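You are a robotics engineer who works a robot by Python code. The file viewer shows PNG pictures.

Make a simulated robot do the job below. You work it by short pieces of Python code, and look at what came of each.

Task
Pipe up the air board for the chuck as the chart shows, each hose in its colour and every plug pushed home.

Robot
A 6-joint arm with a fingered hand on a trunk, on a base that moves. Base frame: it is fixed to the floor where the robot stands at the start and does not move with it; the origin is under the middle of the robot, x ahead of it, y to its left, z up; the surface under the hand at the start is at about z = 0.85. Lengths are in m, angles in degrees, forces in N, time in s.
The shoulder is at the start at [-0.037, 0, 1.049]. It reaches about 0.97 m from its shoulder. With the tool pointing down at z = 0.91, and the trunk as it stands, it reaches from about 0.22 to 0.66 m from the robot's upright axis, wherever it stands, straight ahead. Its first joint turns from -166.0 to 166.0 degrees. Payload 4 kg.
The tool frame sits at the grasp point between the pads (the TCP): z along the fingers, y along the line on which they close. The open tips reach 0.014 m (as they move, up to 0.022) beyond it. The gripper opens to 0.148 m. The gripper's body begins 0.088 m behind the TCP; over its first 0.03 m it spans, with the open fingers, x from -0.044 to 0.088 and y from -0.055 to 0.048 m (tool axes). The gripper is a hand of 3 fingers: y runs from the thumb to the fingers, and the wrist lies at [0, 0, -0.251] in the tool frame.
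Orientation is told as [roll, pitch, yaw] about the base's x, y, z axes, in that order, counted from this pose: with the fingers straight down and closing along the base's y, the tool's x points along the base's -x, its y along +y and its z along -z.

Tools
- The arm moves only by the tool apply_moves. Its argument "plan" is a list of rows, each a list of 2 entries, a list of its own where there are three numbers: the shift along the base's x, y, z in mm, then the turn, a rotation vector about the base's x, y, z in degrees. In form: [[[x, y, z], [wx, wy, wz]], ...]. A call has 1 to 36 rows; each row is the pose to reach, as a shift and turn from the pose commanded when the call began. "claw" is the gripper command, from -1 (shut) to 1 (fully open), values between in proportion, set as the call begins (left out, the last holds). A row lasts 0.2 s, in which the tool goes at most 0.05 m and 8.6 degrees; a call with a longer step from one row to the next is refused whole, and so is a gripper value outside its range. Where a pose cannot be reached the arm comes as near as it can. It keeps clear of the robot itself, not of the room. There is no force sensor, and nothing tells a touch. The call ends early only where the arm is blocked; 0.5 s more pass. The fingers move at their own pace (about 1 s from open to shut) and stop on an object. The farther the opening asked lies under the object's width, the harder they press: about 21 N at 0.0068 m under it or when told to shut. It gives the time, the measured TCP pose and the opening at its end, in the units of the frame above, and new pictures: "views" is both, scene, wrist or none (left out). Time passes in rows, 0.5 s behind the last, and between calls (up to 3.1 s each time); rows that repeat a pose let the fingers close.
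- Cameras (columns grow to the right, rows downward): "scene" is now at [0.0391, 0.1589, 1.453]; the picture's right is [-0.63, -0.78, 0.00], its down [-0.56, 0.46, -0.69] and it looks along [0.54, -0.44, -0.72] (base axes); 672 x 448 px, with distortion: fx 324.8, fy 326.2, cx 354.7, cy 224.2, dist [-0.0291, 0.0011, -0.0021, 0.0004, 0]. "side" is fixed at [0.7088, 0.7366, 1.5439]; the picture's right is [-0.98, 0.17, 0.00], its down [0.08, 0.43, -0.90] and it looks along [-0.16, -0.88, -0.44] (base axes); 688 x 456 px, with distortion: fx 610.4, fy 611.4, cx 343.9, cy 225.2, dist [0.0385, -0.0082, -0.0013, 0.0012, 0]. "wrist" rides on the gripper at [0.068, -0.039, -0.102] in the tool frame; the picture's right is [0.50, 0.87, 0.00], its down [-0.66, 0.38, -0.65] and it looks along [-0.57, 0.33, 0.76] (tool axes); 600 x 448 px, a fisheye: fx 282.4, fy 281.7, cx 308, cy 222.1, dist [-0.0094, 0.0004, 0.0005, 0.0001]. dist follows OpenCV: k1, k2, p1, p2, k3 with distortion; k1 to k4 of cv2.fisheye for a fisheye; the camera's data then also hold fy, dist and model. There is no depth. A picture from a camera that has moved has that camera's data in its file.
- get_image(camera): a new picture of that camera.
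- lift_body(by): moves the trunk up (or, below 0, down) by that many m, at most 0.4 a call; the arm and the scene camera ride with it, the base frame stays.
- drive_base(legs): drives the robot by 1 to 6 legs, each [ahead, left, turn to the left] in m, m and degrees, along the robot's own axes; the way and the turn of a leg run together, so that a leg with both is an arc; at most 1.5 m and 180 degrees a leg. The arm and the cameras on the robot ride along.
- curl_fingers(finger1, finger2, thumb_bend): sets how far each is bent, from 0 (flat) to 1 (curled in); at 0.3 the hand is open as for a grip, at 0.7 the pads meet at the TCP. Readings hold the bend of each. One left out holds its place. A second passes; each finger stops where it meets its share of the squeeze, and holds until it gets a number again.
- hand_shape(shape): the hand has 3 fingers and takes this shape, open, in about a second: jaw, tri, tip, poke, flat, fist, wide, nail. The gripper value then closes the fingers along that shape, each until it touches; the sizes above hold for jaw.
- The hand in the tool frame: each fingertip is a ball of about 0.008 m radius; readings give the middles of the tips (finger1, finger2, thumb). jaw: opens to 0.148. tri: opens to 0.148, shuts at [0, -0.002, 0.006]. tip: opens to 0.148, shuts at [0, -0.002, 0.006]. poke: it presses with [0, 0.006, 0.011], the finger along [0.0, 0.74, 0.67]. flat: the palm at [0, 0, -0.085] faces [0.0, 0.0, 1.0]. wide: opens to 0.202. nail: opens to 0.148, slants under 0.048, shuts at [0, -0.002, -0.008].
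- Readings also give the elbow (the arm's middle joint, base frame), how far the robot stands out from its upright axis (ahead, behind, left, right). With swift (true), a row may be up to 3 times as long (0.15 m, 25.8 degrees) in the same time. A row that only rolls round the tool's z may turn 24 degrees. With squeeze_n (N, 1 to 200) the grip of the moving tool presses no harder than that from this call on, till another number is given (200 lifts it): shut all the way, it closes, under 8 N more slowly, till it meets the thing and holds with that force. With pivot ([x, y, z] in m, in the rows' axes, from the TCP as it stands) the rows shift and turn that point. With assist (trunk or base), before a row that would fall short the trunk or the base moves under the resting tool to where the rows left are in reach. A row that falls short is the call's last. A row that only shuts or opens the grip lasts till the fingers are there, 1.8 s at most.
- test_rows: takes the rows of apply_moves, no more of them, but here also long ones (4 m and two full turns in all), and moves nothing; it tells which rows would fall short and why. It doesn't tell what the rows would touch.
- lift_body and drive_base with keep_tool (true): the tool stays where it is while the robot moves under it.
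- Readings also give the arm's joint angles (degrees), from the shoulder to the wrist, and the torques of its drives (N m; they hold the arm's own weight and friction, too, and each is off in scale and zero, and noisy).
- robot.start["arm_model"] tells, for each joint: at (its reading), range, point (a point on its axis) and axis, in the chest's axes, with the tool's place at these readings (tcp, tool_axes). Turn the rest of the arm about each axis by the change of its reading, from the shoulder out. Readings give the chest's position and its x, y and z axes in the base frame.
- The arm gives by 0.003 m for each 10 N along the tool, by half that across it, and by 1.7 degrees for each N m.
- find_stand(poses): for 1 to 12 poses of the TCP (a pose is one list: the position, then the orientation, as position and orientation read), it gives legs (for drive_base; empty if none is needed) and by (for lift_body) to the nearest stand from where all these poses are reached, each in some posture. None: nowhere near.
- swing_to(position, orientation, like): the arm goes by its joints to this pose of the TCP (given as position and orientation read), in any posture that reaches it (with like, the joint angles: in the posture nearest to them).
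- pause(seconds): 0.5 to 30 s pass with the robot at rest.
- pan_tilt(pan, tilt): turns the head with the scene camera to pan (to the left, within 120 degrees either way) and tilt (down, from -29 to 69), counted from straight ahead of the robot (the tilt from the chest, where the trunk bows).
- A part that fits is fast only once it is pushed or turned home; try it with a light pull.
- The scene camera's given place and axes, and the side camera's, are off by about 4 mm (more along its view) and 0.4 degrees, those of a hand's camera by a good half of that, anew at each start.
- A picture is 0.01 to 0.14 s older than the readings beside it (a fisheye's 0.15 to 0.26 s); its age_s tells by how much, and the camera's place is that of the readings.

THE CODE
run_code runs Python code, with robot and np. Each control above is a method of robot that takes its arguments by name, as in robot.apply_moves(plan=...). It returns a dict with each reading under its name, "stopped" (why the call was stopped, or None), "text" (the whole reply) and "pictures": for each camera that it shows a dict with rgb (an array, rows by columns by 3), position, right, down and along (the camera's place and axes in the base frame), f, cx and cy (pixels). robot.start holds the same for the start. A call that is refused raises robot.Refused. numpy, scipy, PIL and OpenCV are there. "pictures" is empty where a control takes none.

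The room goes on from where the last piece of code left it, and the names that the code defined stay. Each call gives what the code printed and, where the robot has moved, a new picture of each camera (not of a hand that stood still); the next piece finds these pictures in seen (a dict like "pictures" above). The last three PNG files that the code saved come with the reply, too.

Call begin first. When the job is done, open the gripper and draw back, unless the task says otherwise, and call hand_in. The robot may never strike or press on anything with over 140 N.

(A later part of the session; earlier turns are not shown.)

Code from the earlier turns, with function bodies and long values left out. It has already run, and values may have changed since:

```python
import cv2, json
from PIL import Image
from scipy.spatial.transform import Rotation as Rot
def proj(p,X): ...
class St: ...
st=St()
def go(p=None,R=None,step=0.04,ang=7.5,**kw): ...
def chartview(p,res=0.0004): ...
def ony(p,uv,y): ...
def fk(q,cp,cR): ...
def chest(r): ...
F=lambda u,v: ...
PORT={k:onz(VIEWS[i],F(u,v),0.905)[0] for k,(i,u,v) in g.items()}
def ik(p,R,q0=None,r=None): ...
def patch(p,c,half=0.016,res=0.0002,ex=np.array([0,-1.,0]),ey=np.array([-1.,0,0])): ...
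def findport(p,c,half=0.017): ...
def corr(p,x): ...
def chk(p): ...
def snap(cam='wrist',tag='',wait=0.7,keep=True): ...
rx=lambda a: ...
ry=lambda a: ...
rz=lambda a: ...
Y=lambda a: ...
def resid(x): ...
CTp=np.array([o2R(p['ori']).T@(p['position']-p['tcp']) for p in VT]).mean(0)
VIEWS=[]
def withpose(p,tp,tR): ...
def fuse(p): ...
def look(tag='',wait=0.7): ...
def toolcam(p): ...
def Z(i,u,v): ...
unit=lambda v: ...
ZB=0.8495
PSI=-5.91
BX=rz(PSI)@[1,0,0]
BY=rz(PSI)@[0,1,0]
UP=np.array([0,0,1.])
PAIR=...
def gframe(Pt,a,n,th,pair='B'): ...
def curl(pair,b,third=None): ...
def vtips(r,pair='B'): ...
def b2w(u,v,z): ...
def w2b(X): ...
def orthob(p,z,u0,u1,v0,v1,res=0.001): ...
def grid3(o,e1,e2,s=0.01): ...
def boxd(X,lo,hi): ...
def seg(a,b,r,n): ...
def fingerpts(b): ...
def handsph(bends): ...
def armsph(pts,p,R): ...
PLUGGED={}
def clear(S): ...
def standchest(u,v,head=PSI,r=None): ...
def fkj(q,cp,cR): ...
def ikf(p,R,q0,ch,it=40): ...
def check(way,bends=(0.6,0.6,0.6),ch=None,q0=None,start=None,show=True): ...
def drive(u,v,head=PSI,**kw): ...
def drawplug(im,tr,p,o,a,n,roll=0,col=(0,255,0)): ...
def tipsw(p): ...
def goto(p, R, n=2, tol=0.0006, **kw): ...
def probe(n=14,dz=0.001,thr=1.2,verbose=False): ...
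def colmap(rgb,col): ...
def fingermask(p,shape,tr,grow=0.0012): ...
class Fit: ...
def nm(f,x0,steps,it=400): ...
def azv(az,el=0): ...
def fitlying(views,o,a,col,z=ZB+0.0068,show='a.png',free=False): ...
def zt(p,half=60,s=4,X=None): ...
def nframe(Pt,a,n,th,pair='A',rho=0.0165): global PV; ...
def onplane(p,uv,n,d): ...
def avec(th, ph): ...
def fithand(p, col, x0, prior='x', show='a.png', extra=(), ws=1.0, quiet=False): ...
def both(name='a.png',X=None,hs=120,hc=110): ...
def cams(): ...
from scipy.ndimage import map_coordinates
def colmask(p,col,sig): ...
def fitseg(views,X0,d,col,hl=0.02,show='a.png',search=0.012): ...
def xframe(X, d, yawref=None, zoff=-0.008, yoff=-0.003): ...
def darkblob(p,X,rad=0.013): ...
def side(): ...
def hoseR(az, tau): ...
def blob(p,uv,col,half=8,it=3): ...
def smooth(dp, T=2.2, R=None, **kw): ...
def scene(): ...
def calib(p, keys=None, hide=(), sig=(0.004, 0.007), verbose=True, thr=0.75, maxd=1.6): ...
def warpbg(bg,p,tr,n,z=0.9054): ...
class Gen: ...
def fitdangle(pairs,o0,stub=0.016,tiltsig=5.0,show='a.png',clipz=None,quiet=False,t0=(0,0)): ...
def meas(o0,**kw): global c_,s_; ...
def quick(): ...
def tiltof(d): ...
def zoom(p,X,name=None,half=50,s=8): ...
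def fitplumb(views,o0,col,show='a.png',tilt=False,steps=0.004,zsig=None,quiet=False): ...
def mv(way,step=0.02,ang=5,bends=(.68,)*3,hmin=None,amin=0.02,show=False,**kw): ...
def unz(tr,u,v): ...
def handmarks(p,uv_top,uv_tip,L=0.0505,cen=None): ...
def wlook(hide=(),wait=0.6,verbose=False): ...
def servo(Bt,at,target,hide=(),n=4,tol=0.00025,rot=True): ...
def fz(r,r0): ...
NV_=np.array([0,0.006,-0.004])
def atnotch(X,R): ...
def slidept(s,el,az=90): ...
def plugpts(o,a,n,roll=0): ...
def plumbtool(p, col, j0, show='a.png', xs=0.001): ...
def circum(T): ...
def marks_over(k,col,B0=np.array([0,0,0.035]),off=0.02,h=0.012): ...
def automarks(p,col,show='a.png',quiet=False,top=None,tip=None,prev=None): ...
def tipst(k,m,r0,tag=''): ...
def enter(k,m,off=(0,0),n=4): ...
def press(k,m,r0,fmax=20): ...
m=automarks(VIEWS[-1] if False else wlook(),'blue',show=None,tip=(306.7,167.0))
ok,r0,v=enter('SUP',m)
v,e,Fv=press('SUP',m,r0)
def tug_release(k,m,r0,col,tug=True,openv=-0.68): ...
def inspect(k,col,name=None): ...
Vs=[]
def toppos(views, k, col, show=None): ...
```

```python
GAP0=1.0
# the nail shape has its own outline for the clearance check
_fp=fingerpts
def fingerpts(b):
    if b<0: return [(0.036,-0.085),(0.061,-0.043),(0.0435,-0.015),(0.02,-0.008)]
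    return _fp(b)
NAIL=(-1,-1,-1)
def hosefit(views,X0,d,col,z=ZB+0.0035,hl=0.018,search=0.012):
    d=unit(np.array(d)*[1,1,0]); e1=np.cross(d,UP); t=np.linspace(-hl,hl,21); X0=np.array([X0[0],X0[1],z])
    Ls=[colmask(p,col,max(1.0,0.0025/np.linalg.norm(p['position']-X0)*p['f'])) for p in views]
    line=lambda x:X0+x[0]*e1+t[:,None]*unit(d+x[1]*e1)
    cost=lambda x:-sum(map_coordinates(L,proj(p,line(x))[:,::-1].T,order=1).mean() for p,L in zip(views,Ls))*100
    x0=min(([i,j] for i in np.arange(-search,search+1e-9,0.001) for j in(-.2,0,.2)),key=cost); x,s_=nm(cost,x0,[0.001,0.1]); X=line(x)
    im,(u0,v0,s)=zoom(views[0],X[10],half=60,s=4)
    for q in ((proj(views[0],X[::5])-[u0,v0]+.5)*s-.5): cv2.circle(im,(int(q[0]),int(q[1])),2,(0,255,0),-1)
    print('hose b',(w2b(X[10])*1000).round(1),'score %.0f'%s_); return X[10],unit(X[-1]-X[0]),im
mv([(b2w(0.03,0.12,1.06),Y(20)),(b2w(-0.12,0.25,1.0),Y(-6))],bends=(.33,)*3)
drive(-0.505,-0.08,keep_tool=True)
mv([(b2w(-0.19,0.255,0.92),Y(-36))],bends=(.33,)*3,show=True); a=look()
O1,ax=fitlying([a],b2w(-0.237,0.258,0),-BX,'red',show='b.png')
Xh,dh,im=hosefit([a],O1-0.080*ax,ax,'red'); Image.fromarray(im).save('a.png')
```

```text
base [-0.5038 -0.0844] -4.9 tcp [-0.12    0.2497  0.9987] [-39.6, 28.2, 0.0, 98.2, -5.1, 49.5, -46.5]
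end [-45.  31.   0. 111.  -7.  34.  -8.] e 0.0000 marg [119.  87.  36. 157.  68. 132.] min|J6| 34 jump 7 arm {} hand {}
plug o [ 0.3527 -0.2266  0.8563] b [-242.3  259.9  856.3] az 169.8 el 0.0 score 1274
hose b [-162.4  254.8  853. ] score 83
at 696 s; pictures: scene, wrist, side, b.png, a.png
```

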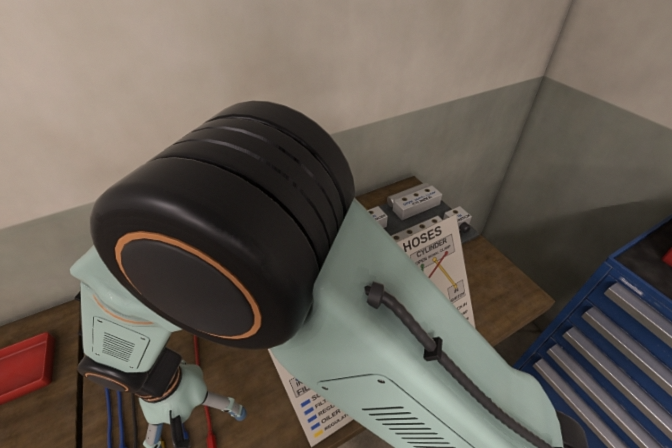

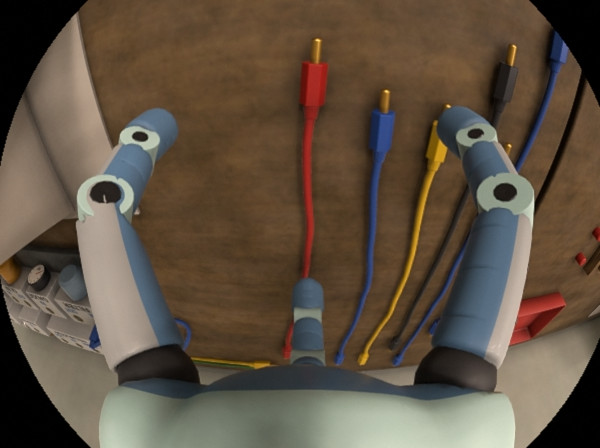

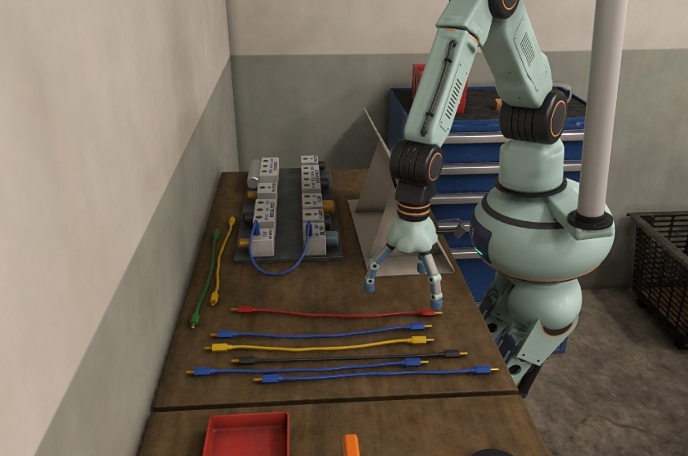

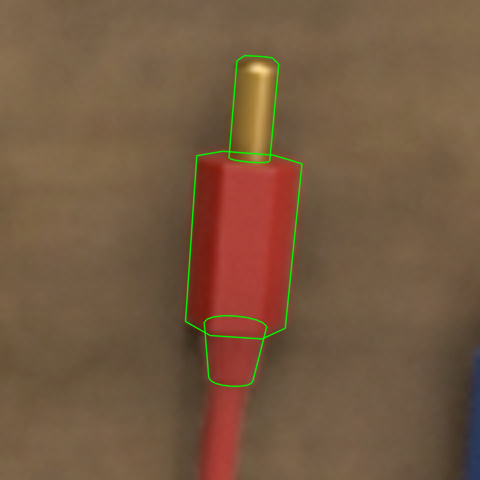

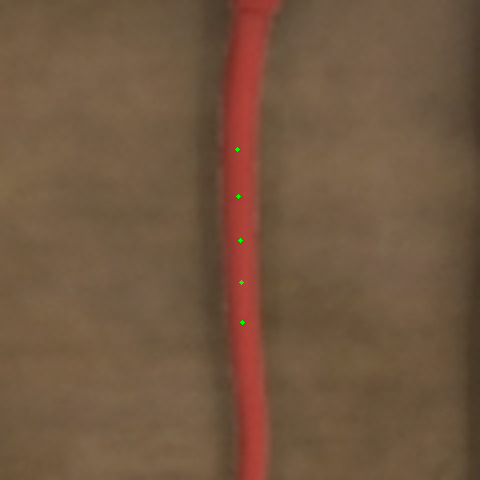

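```python
def feel(n=12,dz=0.001,thr=2.0):
    r0=None
    for i in range(n):
        go(st.p-[0,0,dz],quiet=True); st.r=robot.pause(seconds=0.5)
        if i==0: r0=st.r; continue
        F=fz(st.r,r0)[2]
        if F>thr: break
    print('feel steps',i,'F %.1f'%F,'tcp z %.1f'%((st.r['position'][2]-ZB)*1000)); return F>thr
def nailpick(Xh,dh,yawref=PSI,lift=0.06,claw=-0.72):
    robot.hand_shape(shape='nail'); go(claw=claw,quiet=True)
    p_,R_=xframe([Xh[0],Xh[1],ZB+0.0015],dh,yawref,zoff=0,yoff=-0.003)
    mv([(p_+[0,0,0.04],R_),(p_+[0,0,0.012],R_)],bends=NAIL,step=0.015); a=goto(p_+[0,0,0.005],R_,n=2,tol=0.001); feel(); ims=[zt(look(wait=0.5),60,3.5,X=st.p)]
    go(claw=-1,squeeze_n=5,quiet=True); robot.pause(seconds=0.5); go(st.p+[0,0,0.016],step=0.008,quiet=True); a=look(); ims.append(zt(a,60,3.5,X=st.p)); print(vtips(st.r,'A').tolist(),st.r['opening'])
    go(claw=-1,squeeze_n=12,quiet=True); go(st.p+[0,0,lift-0.016],step=0.008,quiet=True); a=look(); ims.append(zt(a,60,3.5,X=st.p)); print(vtips(st.r,'A').tolist(),st.r['opening'])
    return np.hstack(ims)
Image.fromarray(nailpick(Xh,dh)).save('a.png')
```

```text
feel steps 6 F 3.8 tcp z -0.4
[[9.9, 6.5, -6.7], [-9.3, 5.1, -6.7], [0.4, -10.5, -6.3]] 0.004
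[[10.0, 4.4, -8.7], [-8.2, 5.8, -8.2], [-0.1, -9.5, -7.9]] 0.003
at 718 s; pictures: scene, wrist, side, a.png
```

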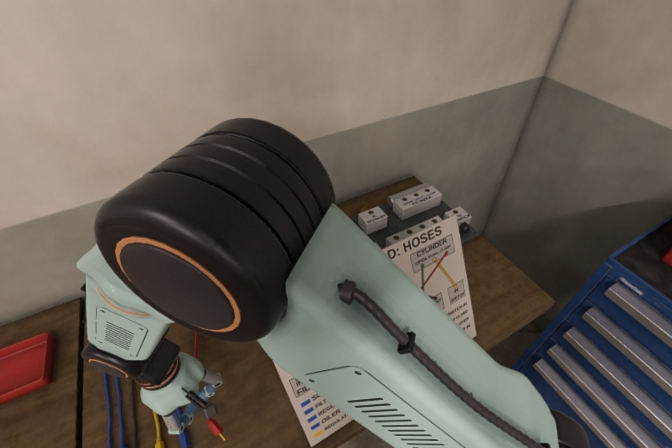

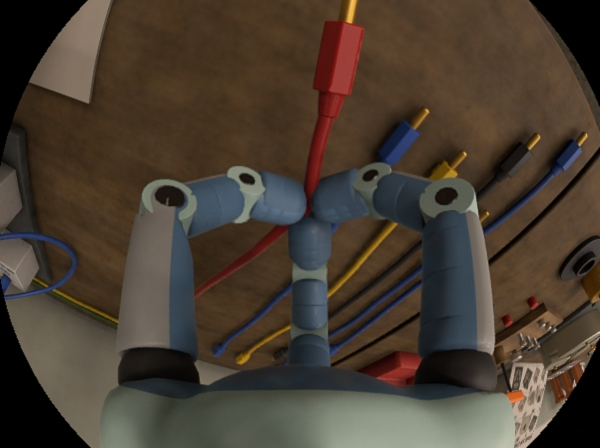

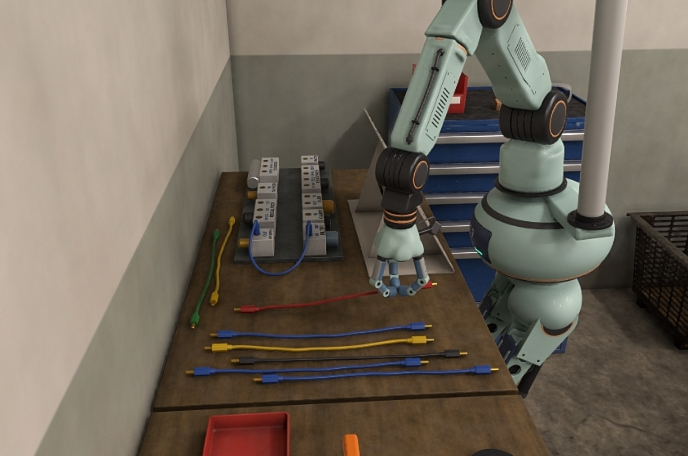

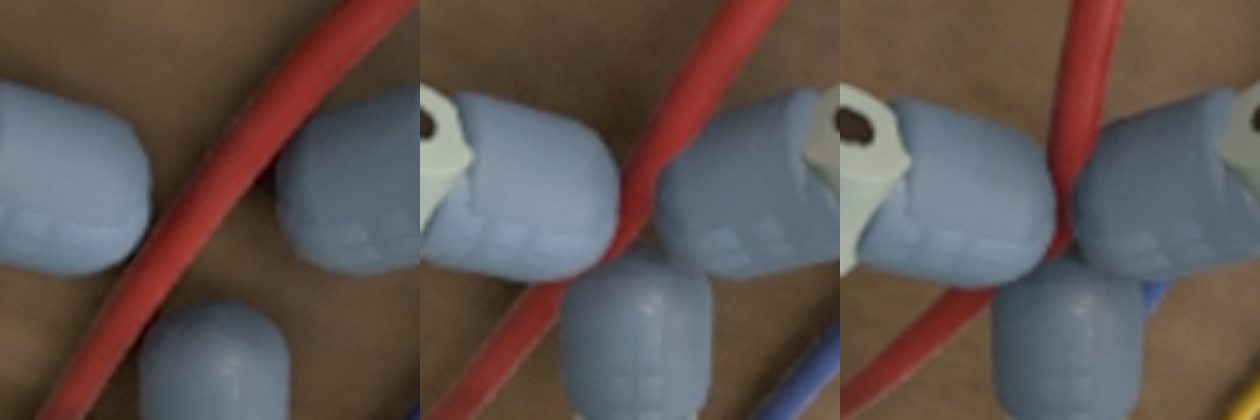

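```python
ims=[]
for w_ in (0.5,5,10):
    a=look(wait=w_); s_=side(); ims.append(np.vstack([cv2.resize(a['rgb'][0:260,170:470],(480,416),interpolation=cv2.INTER_CUBIC),zoom(s_,st.p+[-0.02,0,0],half=48,s=5)[0][100:400]]))
Image.fromarray(np.hstack(ims)).save('a.png')
```

```text
at 733 s; pictures: scene, wrist, side, a.png
```

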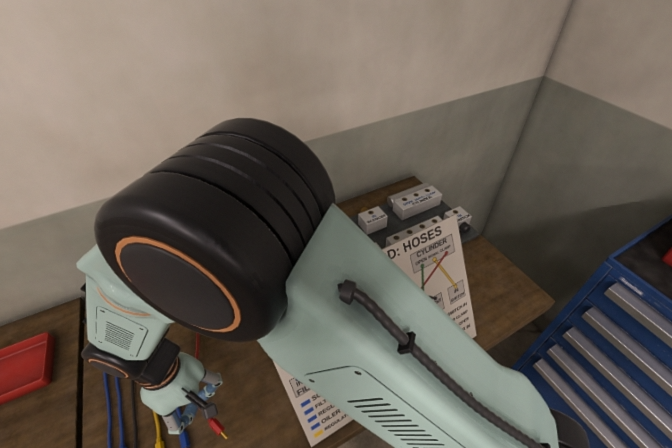

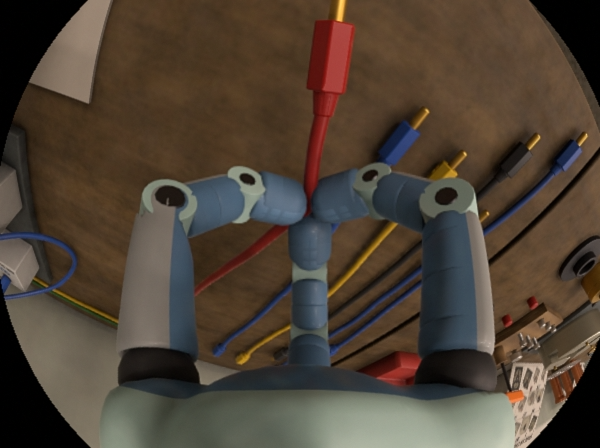

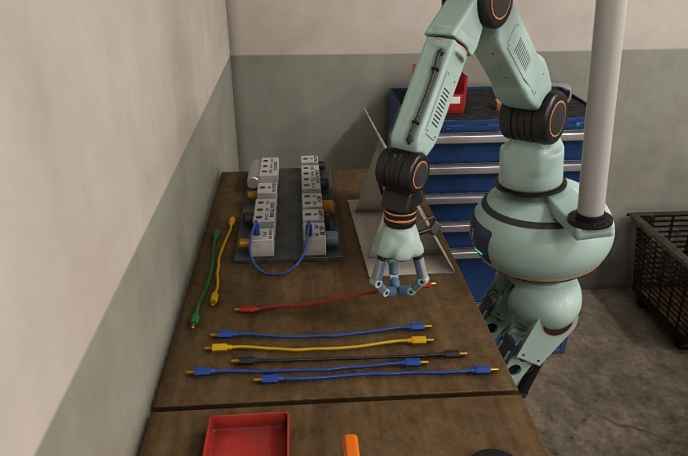

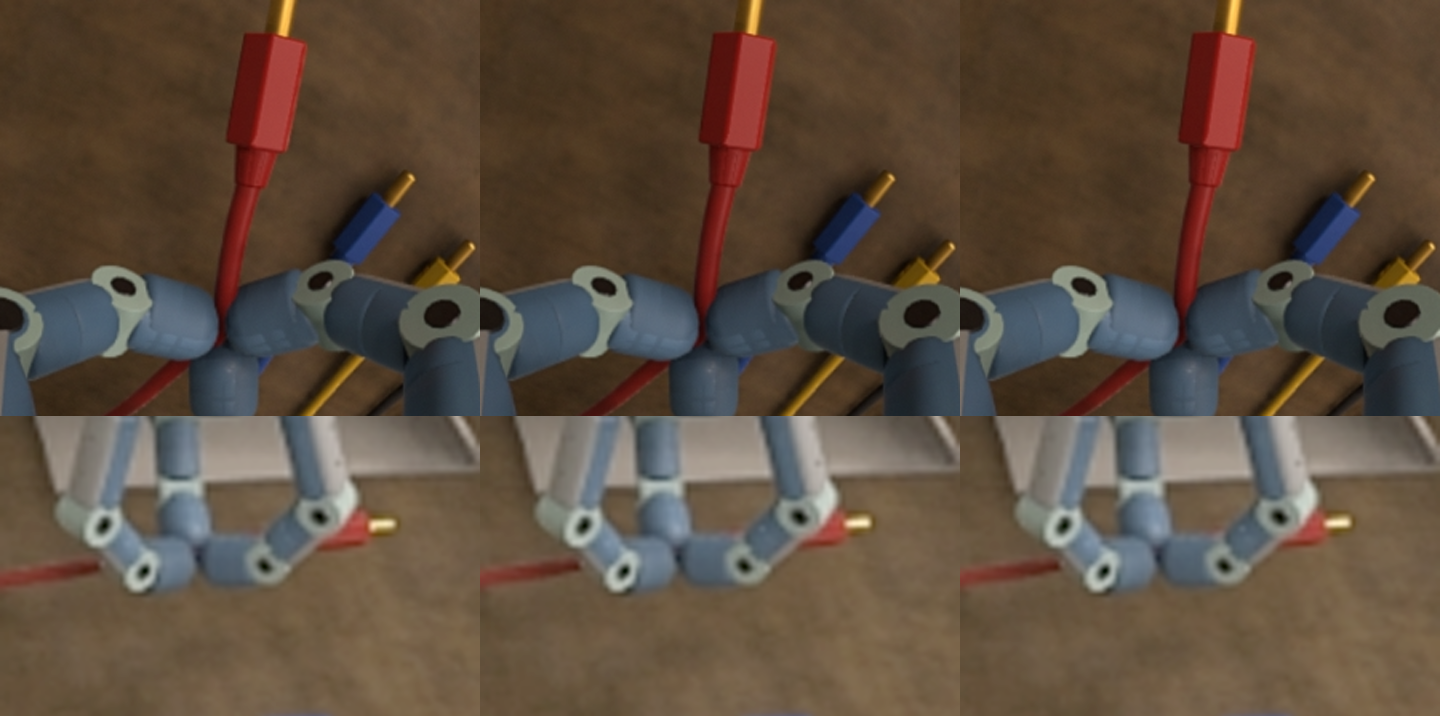

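```python
ims=[]
for q in (b2w(-0.14,0.25,0.99),b2w(-0.10,0.25,1.06),b2w(-0.06,0.25,1.13),b2w(-0.04,0.25,1.22)):
    mv([(q,st.R)],step=0.008,bends=NAIL); robot.pause(seconds=1); s_=side(); ims.append(zoom(s_,b2w(0.02,0.25,0.98),half=120,s=2.5)[0])
Image.fromarray(np.vstack([np.hstack(ims[:2]),np.hstack(ims[2:])])).save('a.png')
```

```text
at 749 s; pictures: scene, wrist, side, a.png
```

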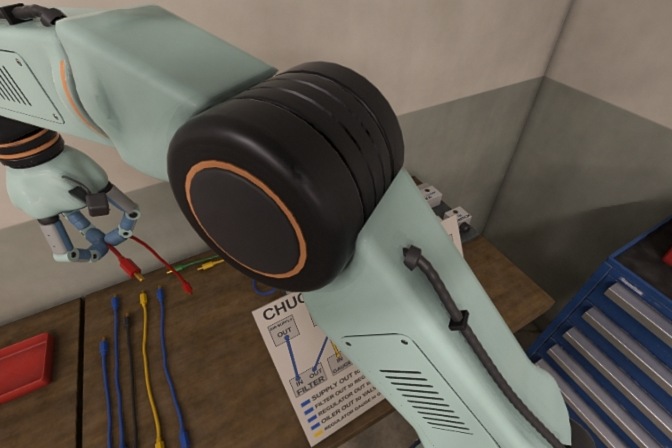

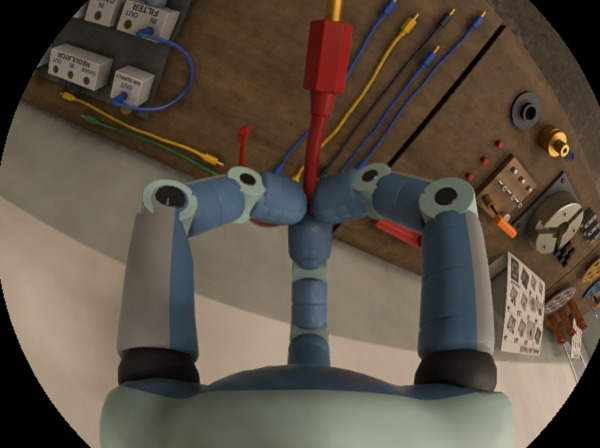

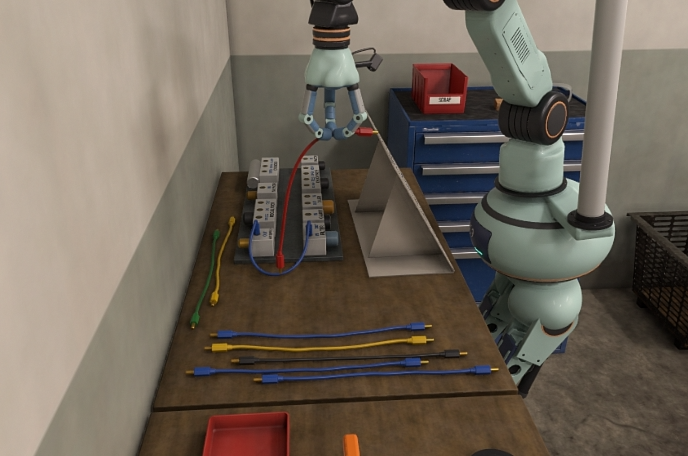

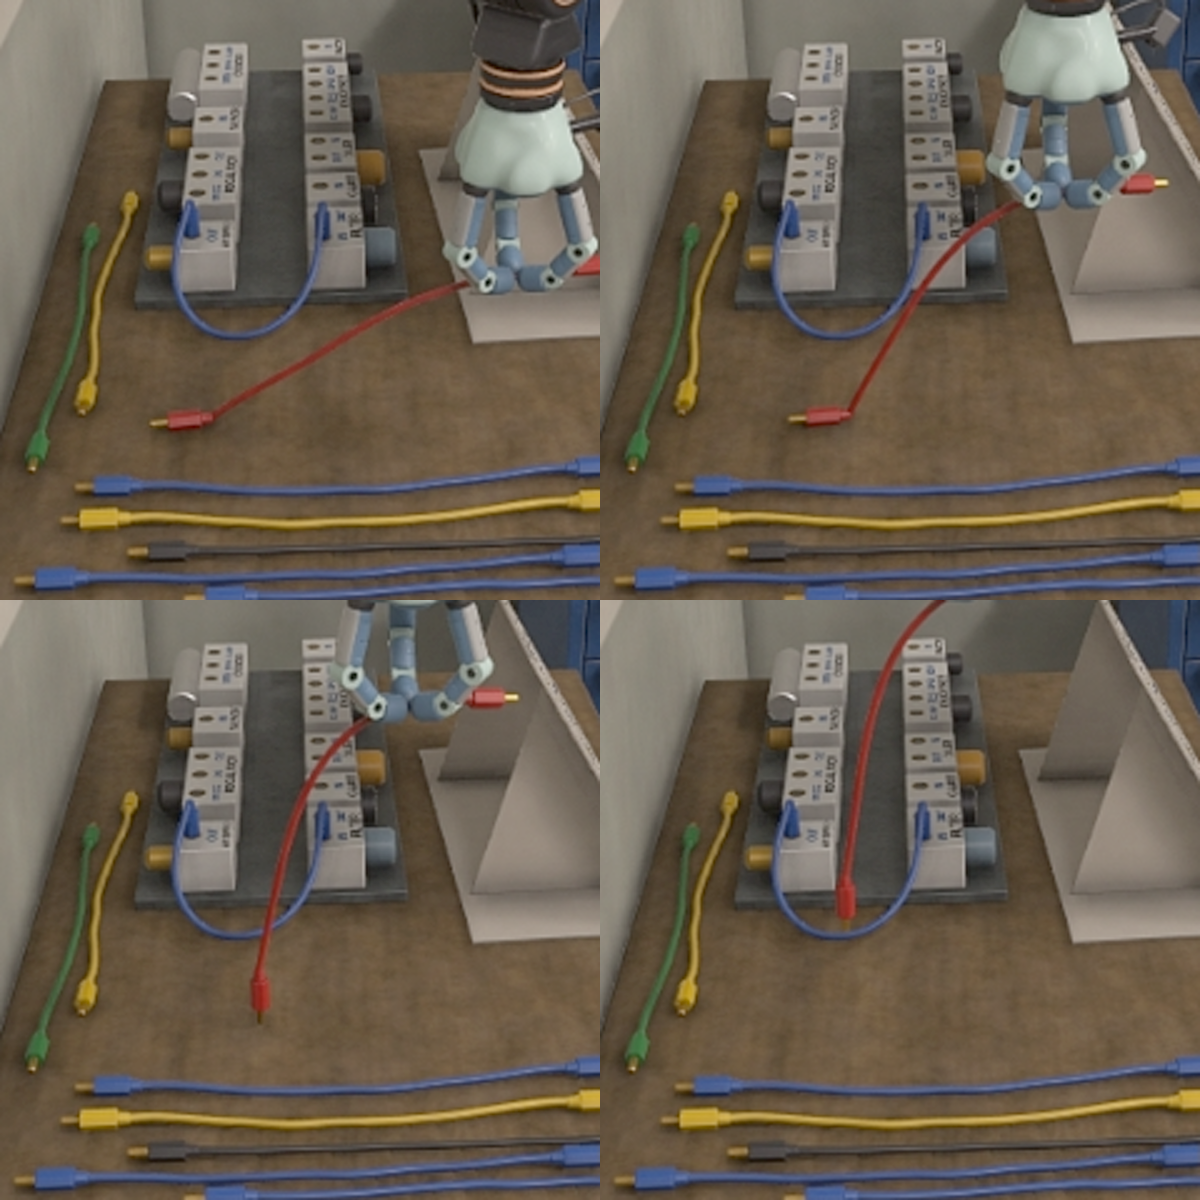

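```python
import inspect as _insp, types
print(NV_,NAIL,PAIR,CTp)
s_,c_=both('a.png',hs=200,hc=200)
```

```text
[ 0.     0.006 -0.004] (-1, -1, -1) {'A': (0, ('finger1', 'finger2'), 'thumb_bend'), 'B': (-120, ('finger2', 'thumb_bend'), 'finger1'), 'C': (120, ('finger1', 'thumb_bend'), 'finger2')} [ 0.0681 -0.0381 -0.1026]
at 750 s; pictures: a.png
```

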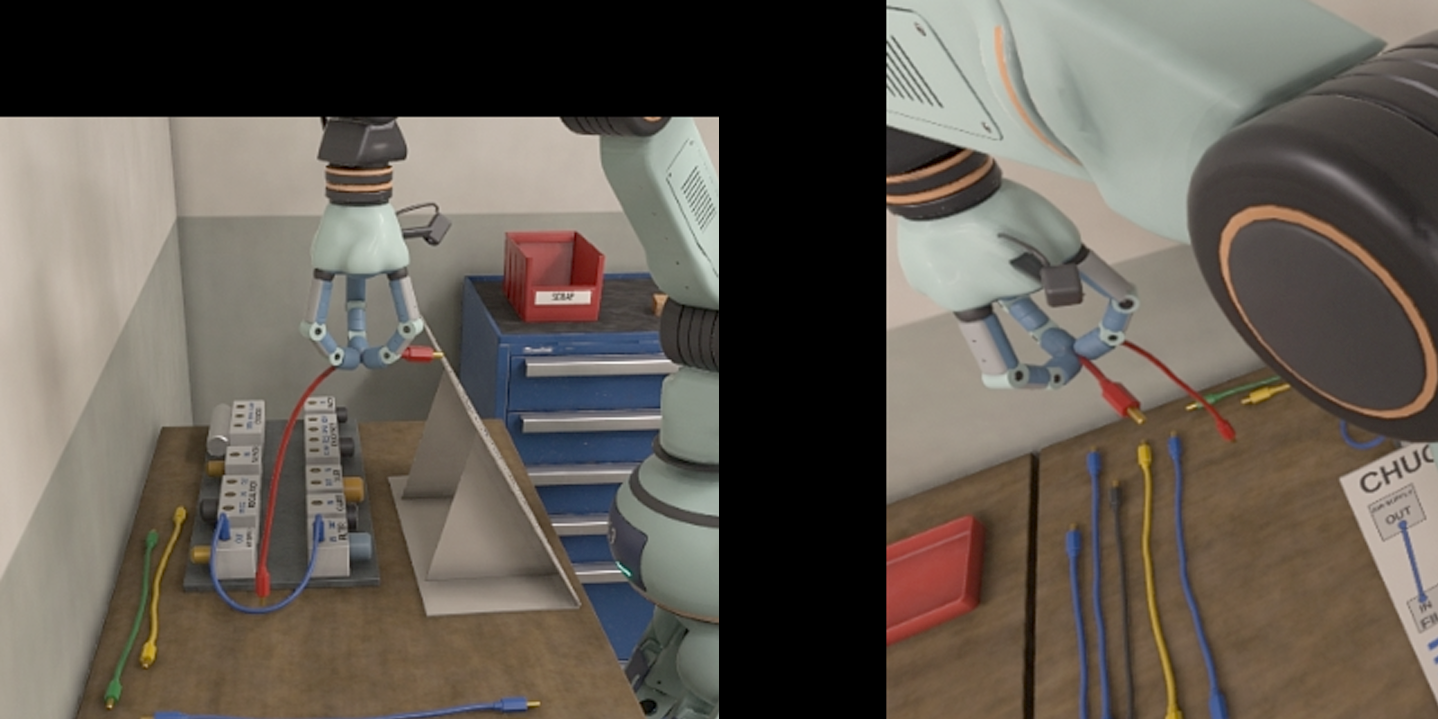

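```python
R0=st.R.copy(); p0=st.p.copy(); ims=[]
def shot(half=70,s=3):
    robot.pause(seconds=0.7); s_=side(); w=look(wait=0.5); VIEWS.pop()
    return np.vstack([zoom(s_,st.p-0.03*BX,half=half,s=s)[0],zoom(w,st.p+st.R@[0.04,0,0.01],half=140,s=half*s/140)[0]])
ims.append(shot())
for a in (40,-40):
    Rn=Rot.from_rotvec(R0[:,0]*np.radians(a)).as_matrix()@R0
    check([(p0,Rn)],bends=NAIL)
```

```text
end [-47.  60.   0.  12. -39. 130. -61.] e 0.0163 marg [117.  58.  10. 125. -15. 111.] min|J6| 93 jump 18 arm {} hand {}
end [-19.  16.   0.  88.  41.  63. -88.] e 0.0000 marg [131.  93.  59. 123.  33.  84.] min|J6| 63 jump 8 arm {} hand {}
at 752 s; pictures: scene, wrist, side
```

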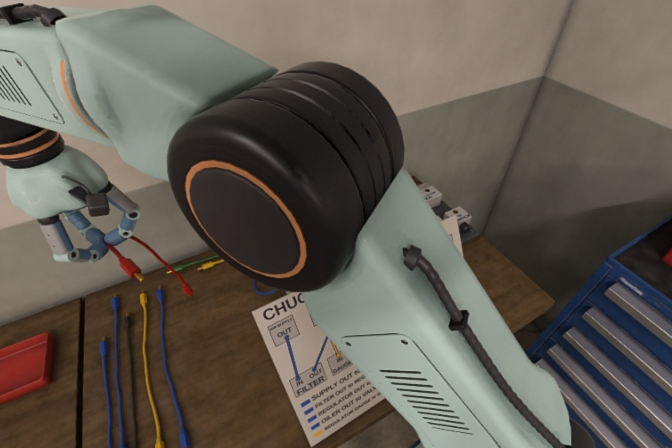

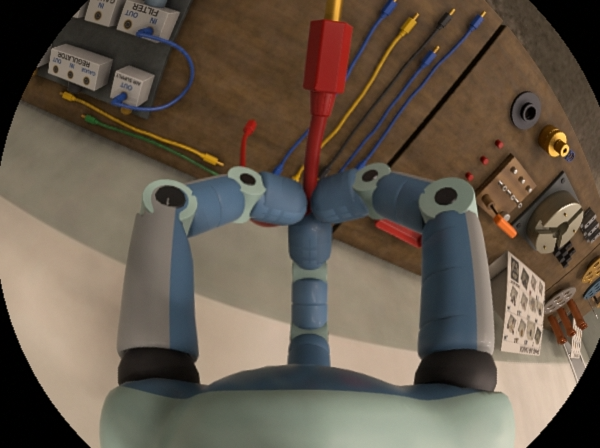

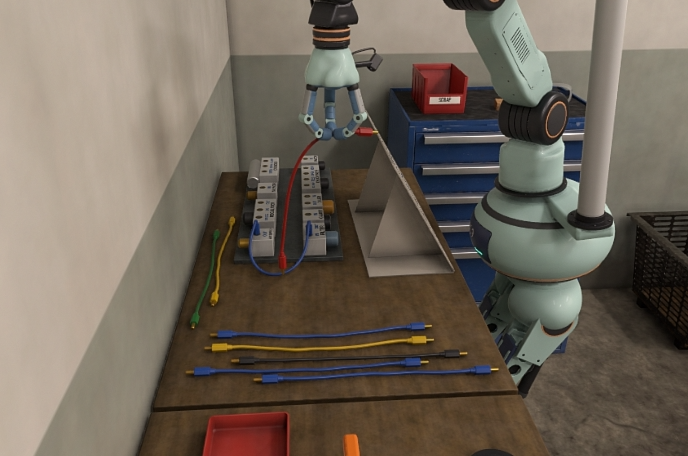

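```python
Rn=Rot.from_rotvec(R0[:,0]*np.radians(-45)).as_matrix()@R0
smooth([0,0,0],2.0,R=Rn); ims.append(shot())
smooth([0,0,0],2.0,R=R0); ims.append(shot())
Image.fromarray(np.hstack(ims)).save('a.png')
```

```text
Traceback (most recent call last):
  File "code87", line 3, in <module>
    smooth([0,0,0],2.0,R=Rn); ims.append(shot())
    ~~~~~~^^^^^^^^^^^^^^^^^^
  File "code44", line 6, in smooth
    return run([(p0+np.asarray(dp)*s,Rot.from_rotvec(rv*s).as_matrix()@Ra) for s in ss],quiet=True,**kw)
  File "code4", line 27, in run
    r=robot.apply_moves(plan=rel(ch),**kw)
Refused: row 5 steps farther than a row can; nothing moved
at 752 s; pictures: scene, wrist, side
```

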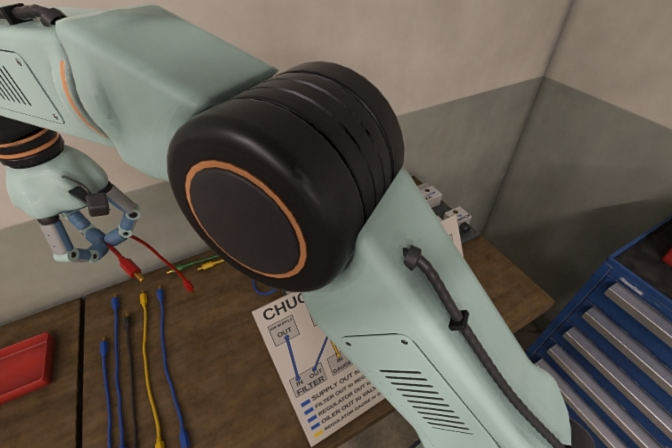

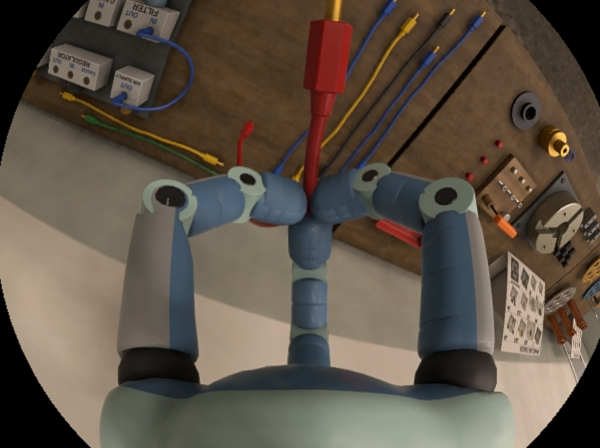

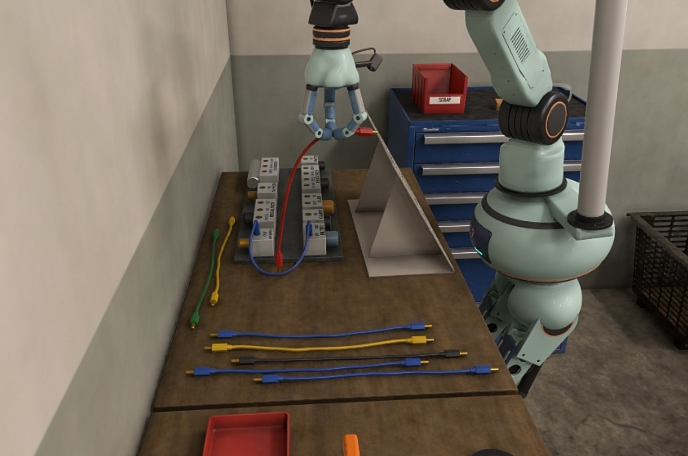

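```python
smooth([0,0,0],3.0,R=Rn); ims.append(shot())
smooth([0,0,0],3.0,R=R0); ims.append(shot())
Image.fromarray(np.hstack(ims)).save('a.png')
```

```text
at 761 s; pictures: scene, wrist, side, a.png
```

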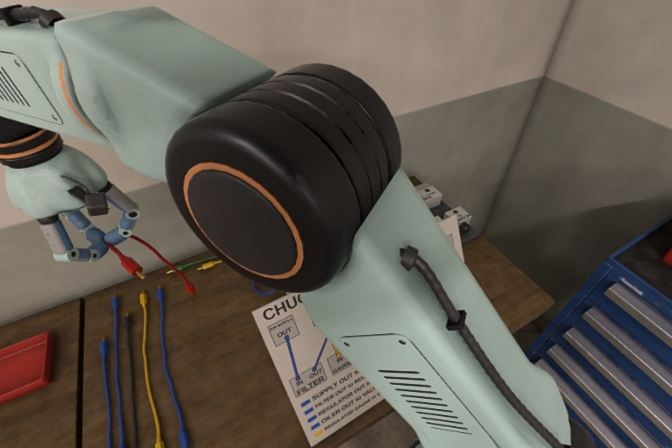

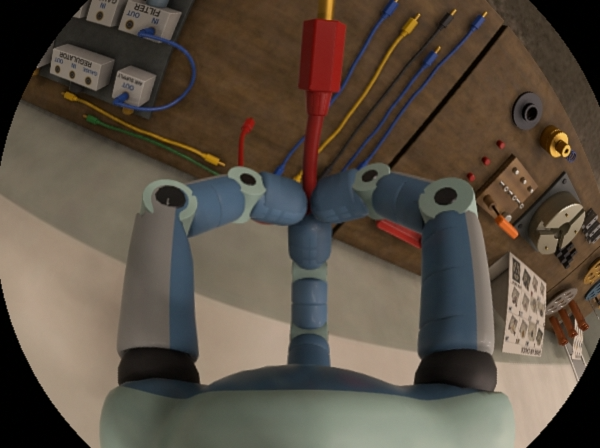

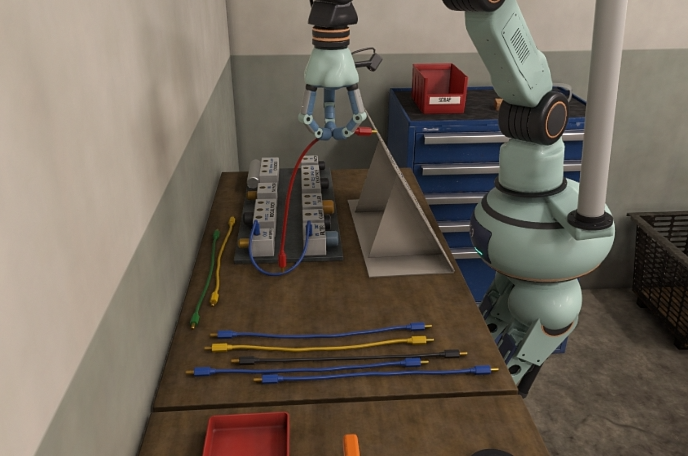

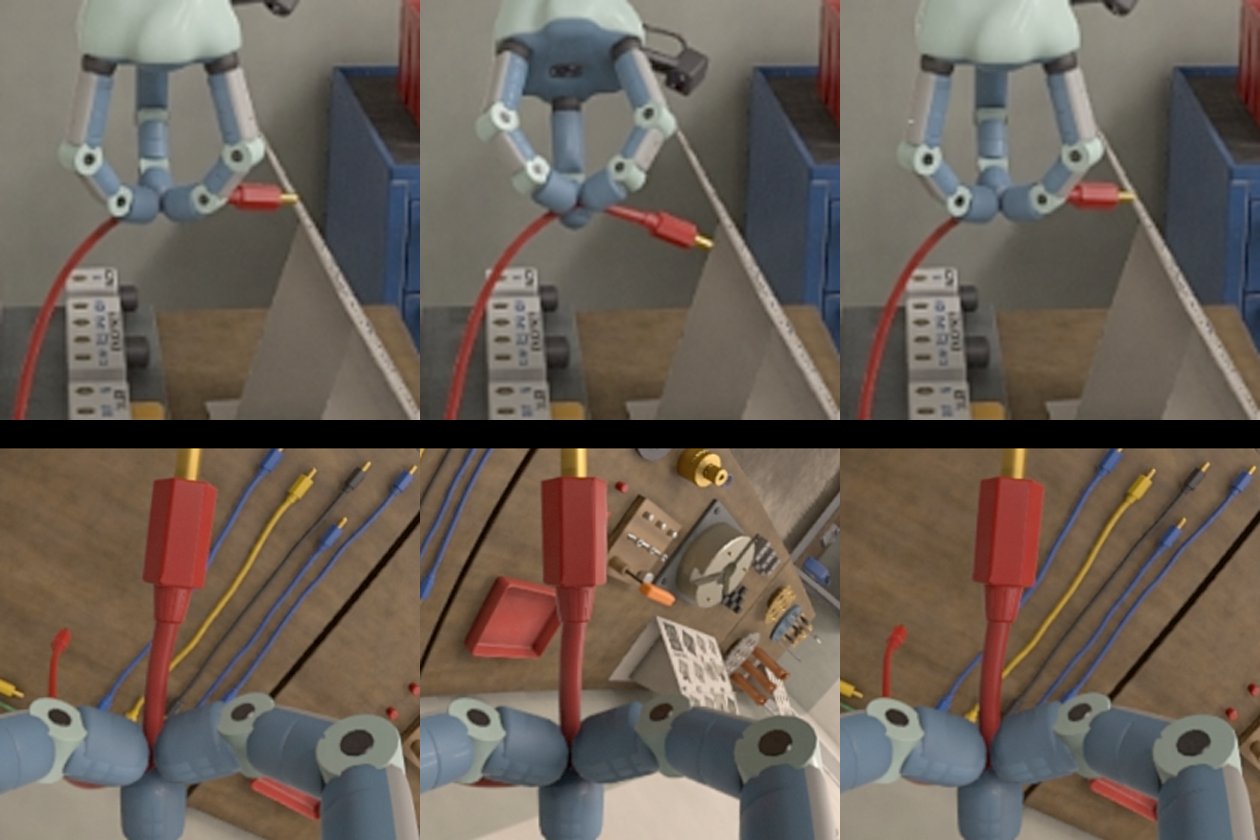

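```python
ims=[]
def sshot(X,half=90,s=2.6):
    robot.pause(seconds=0.7); s_=side(); return zoom(s_,X,half=half,s=s)[0]
check([(b2w(-0.1,0.25,1.0),st.R)],bends=NAIL)
smooth([0,0,-0.10],2.0); ims.append(sshot(b2w(0.03,0.25,0.92),half=60,s=4))
smooth(-0.02*BX+[0,0,-0.03],1.0); ims.append(sshot(b2w(0.03,0.25,0.92),half=60,s=4))
smooth(-0.02*BX+[0,0,-0.03],1.0); ims.append(sshot(b2w(0.03,0.25,0.92),half=60,s=4))
Image.fromarray(np.hstack(ims)).save('a.png')
```

```text
end [-38.  30.   0.  95.  -4.  50. -49.] e 0.0000 marg [126.  88.  52. 160.  33. 118.] min|J6| 50 jump 6 arm {} hand {}
at 768 s; pictures: scene, wrist, side, a.png
```

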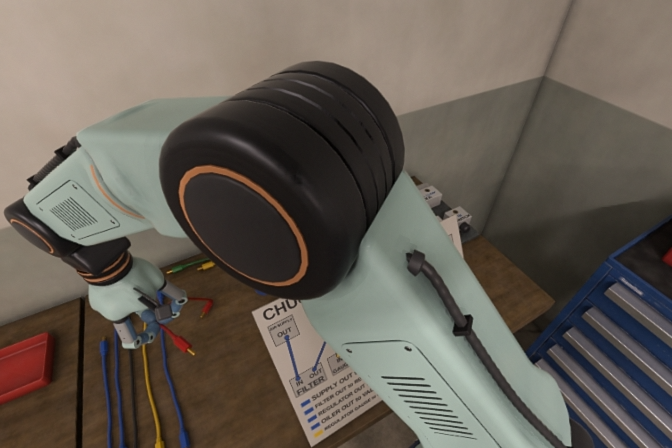

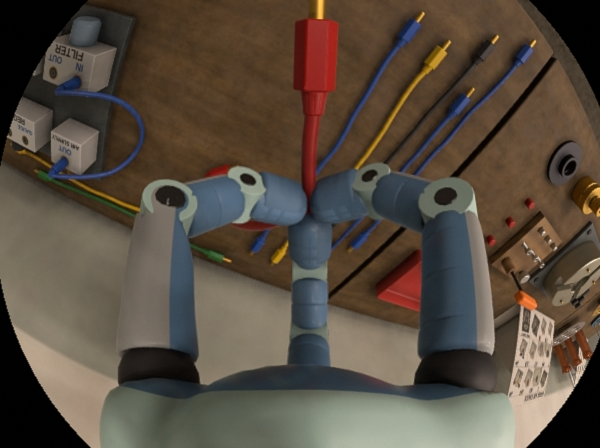

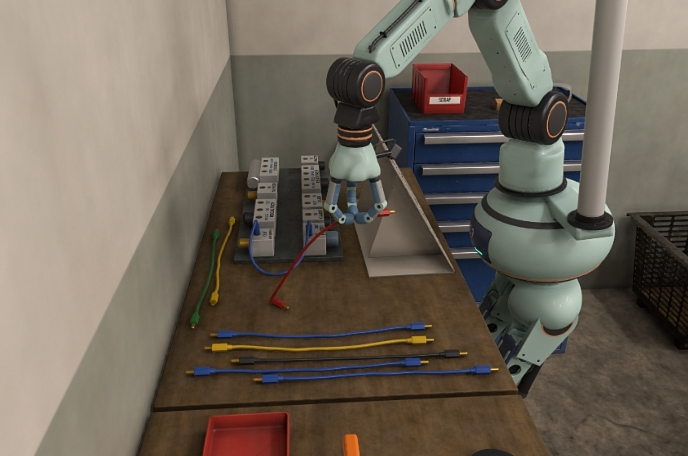

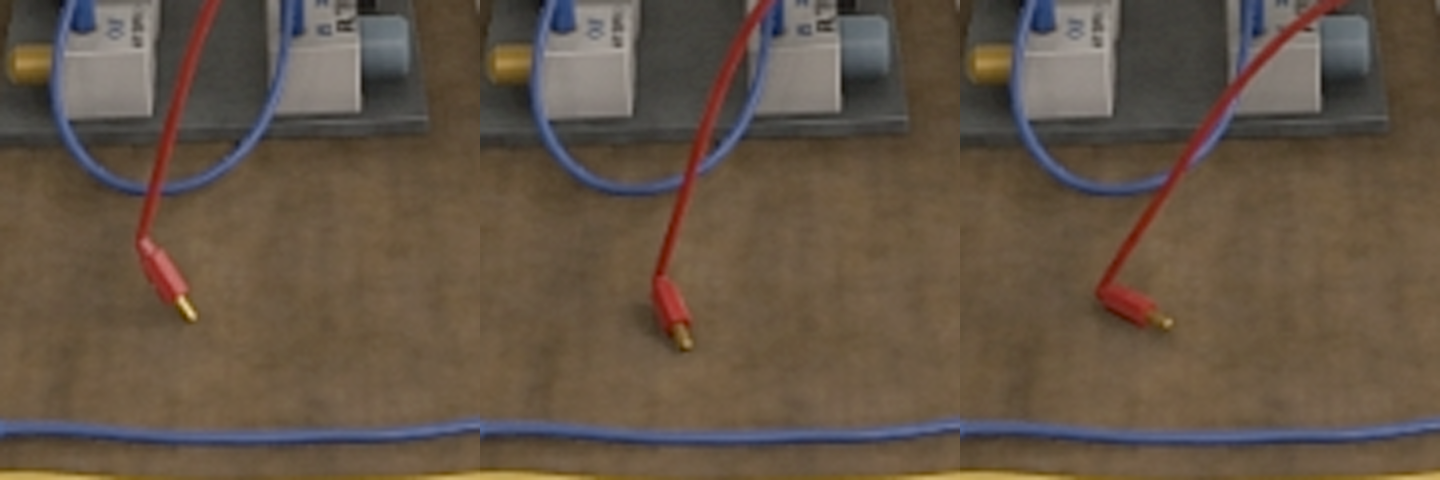

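```python
dpl=unit((R0@np.array([np.cos(np.radians(-30)),np.sin(np.radians(-30)),0]))*[1,1,0])
axp=np.cross(UP,dpl)
Rp=Rot.from_rotvec(axp*np.radians(35)).as_matrix()@R0
print(Rp@np.array([np.cos(np.radians(-30)),np.sin(np.radians(-30)),0]))
pA=b2w(-0.10,0.25,0.95)
mv([(pA,Rp)],bends=NAIL,step=0.012,ang=3,show=True)
check([(b2w(-0.10,0.25,0.875),Rp)],bends=NAIL)
ims=[sshot(st.p-0.04*BX-[0,0,0.03],half=60,s=4)]
for z in (0.915,0.895,0.88):
    mv([(b2w(-0.10,0.25,z),Rp)],bends=NAIL,step=0.008); ims.append(sshot(st.p-0.04*BX-[0,0,0.01],half=45,s=16/3))
Image.fromarray(np.vstack([np.hstack(ims[:2]),np.hstack(ims[2:])])).save('a.png')
```

```text
[-0.7402 -0.3468 -0.576 ]
end [ -40.   26.    0.  127. -144.   15.   91.] e 0.0000 marg [124.  92.  20.  20.  66.  81.] min|J6| 8 jump 61 arm {'chart': 38} hand {}
Traceback (most recent call last):
  File "code90", line 7, in <module>
    mv([(pA,Rp)],bends=NAIL,step=0.012,ang=3,show=True)
    ~~^^^^^^^^^^^^^^^^^^^^^^^^^^^^^^^^^^^^^^^^^^^^^^^^^
  File "code58", line 14, in mv
    raise RuntimeError('refused by my check: '+str(bad))
RuntimeError: refused by my check: ['jump']
at 768 s; pictures: none, as the robot has not moved
```

```python
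dtool=np.array([np.cos(np.radians(-30)),np.sin(np.radians(-30)),0])
def pitchR(az,pitch):
    # tool direction dtool points along bench azimuth az, pitched down
    x=azv(az+PSI,-pitch); z=unit(-UP+x*x[2]); M=np.stack([x,np.cross(z,x),z],1); return M@rz(30)
print(np.degrees(np.arctan2(dpl@BY,dpl@BX)))
for az in (210,180,150,120):
  for u in (-0.1,-0.02):
    R_=pitchR(az,35); print(az,u,end=' '); check([(b2w(u,0.24,1.0),pitchR(az,0)),(b2w(u,0.24,0.95),R_),(b2w(u,0.24,0.88),R_)],bends=NAIL)
```

```text
-148.99017474496915
210 -0.1 end [ -39.   36.    0.  127. -158.   23.  106.] e 0.0000 marg [125.  82.  19.   6.  58.  66.] min|J6| 8 jump 62 arm {'chart': 12} hand {'bench': 22}
210 -0.02 end [ -32.   40.    0.  114. -162.   15.  104.] e 0.0000 marg [129.  78.  32.   2.  56.  68.] min|J6| 7 jump 101 arm {'chart': 1} hand {'bench': 22}
180 -0.1 end [ -48.   39.    0.  120. -104.   30.   87.] e 0.0000 marg [115.  79.  26.  60.  57.  85.] min|J6| 27 jump 21 arm {} hand {'bench': 22}
180 -0.02 end [-41.  42.   0. 108. -97.  26.  72.] e 0.0000 marg [123.  76.  38.  67.  56. 100.] min|J6| 26 jump 22 arm {'chart': 63} hand {'bench': 22}
150 -0.1 end [-52.  44.   0. 106. -66.  44.  79.] e 0.0000 marg [112.  74.  40.  98.  56.  93.] min|J6| 43 jump 11 arm {} hand {'bench': 22}
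150 -0.02 end [-45.  48.   0.  94. -63.  44.  67.] e 0.0000 marg [118.  70.  52. 101.  55. 105.] min|J6| 44 jump 10 arm {} hand {'bench': 22}
120 -0.1 end [-51.  51.   0.  88. -43.  60.  82.] e 0.0000 marg [113.  67.  51. 121.  50.  90.] min|J6| 50 jump 8 arm {} hand {'bench': 22}
120 -0.02 end [-45.  57.   0.  74. -43.  64.  72.] e 0.0000 marg [119.  61.  59. 121.  46. 100.] min|J6| 58 jump 7 arm {} hand {'bench': 22}
at 768 s; pictures: none, as the robot has not moved
```

```python
Rp=pitchR(170,35)
mv([(b2w(-0.1,0.24,1.0),pitchR(170,0)),(b2w(-0.1,0.24,0.95),Rp)],bends=NAIL,step=0.012,ang=4)
ims=[sshot(st.p-0.04*BX-[0,0,0.03],half=60,s=4)]
for z in (0.915,0.895,0.88):
    mv([(b2w(-0.10,0.24,z),Rp)],bends=NAIL,step=0.008); ims.append(sshot(st.p-0.04*BX-[0,0,0.01],half=45,s=16/3))
Image.fromarray(np.vstack([np.hstack(ims[:2]),np.hstack(ims[2:])])).save('a.png')
```

```text
at 779 s; pictures: scene, wrist, side, a.png
```

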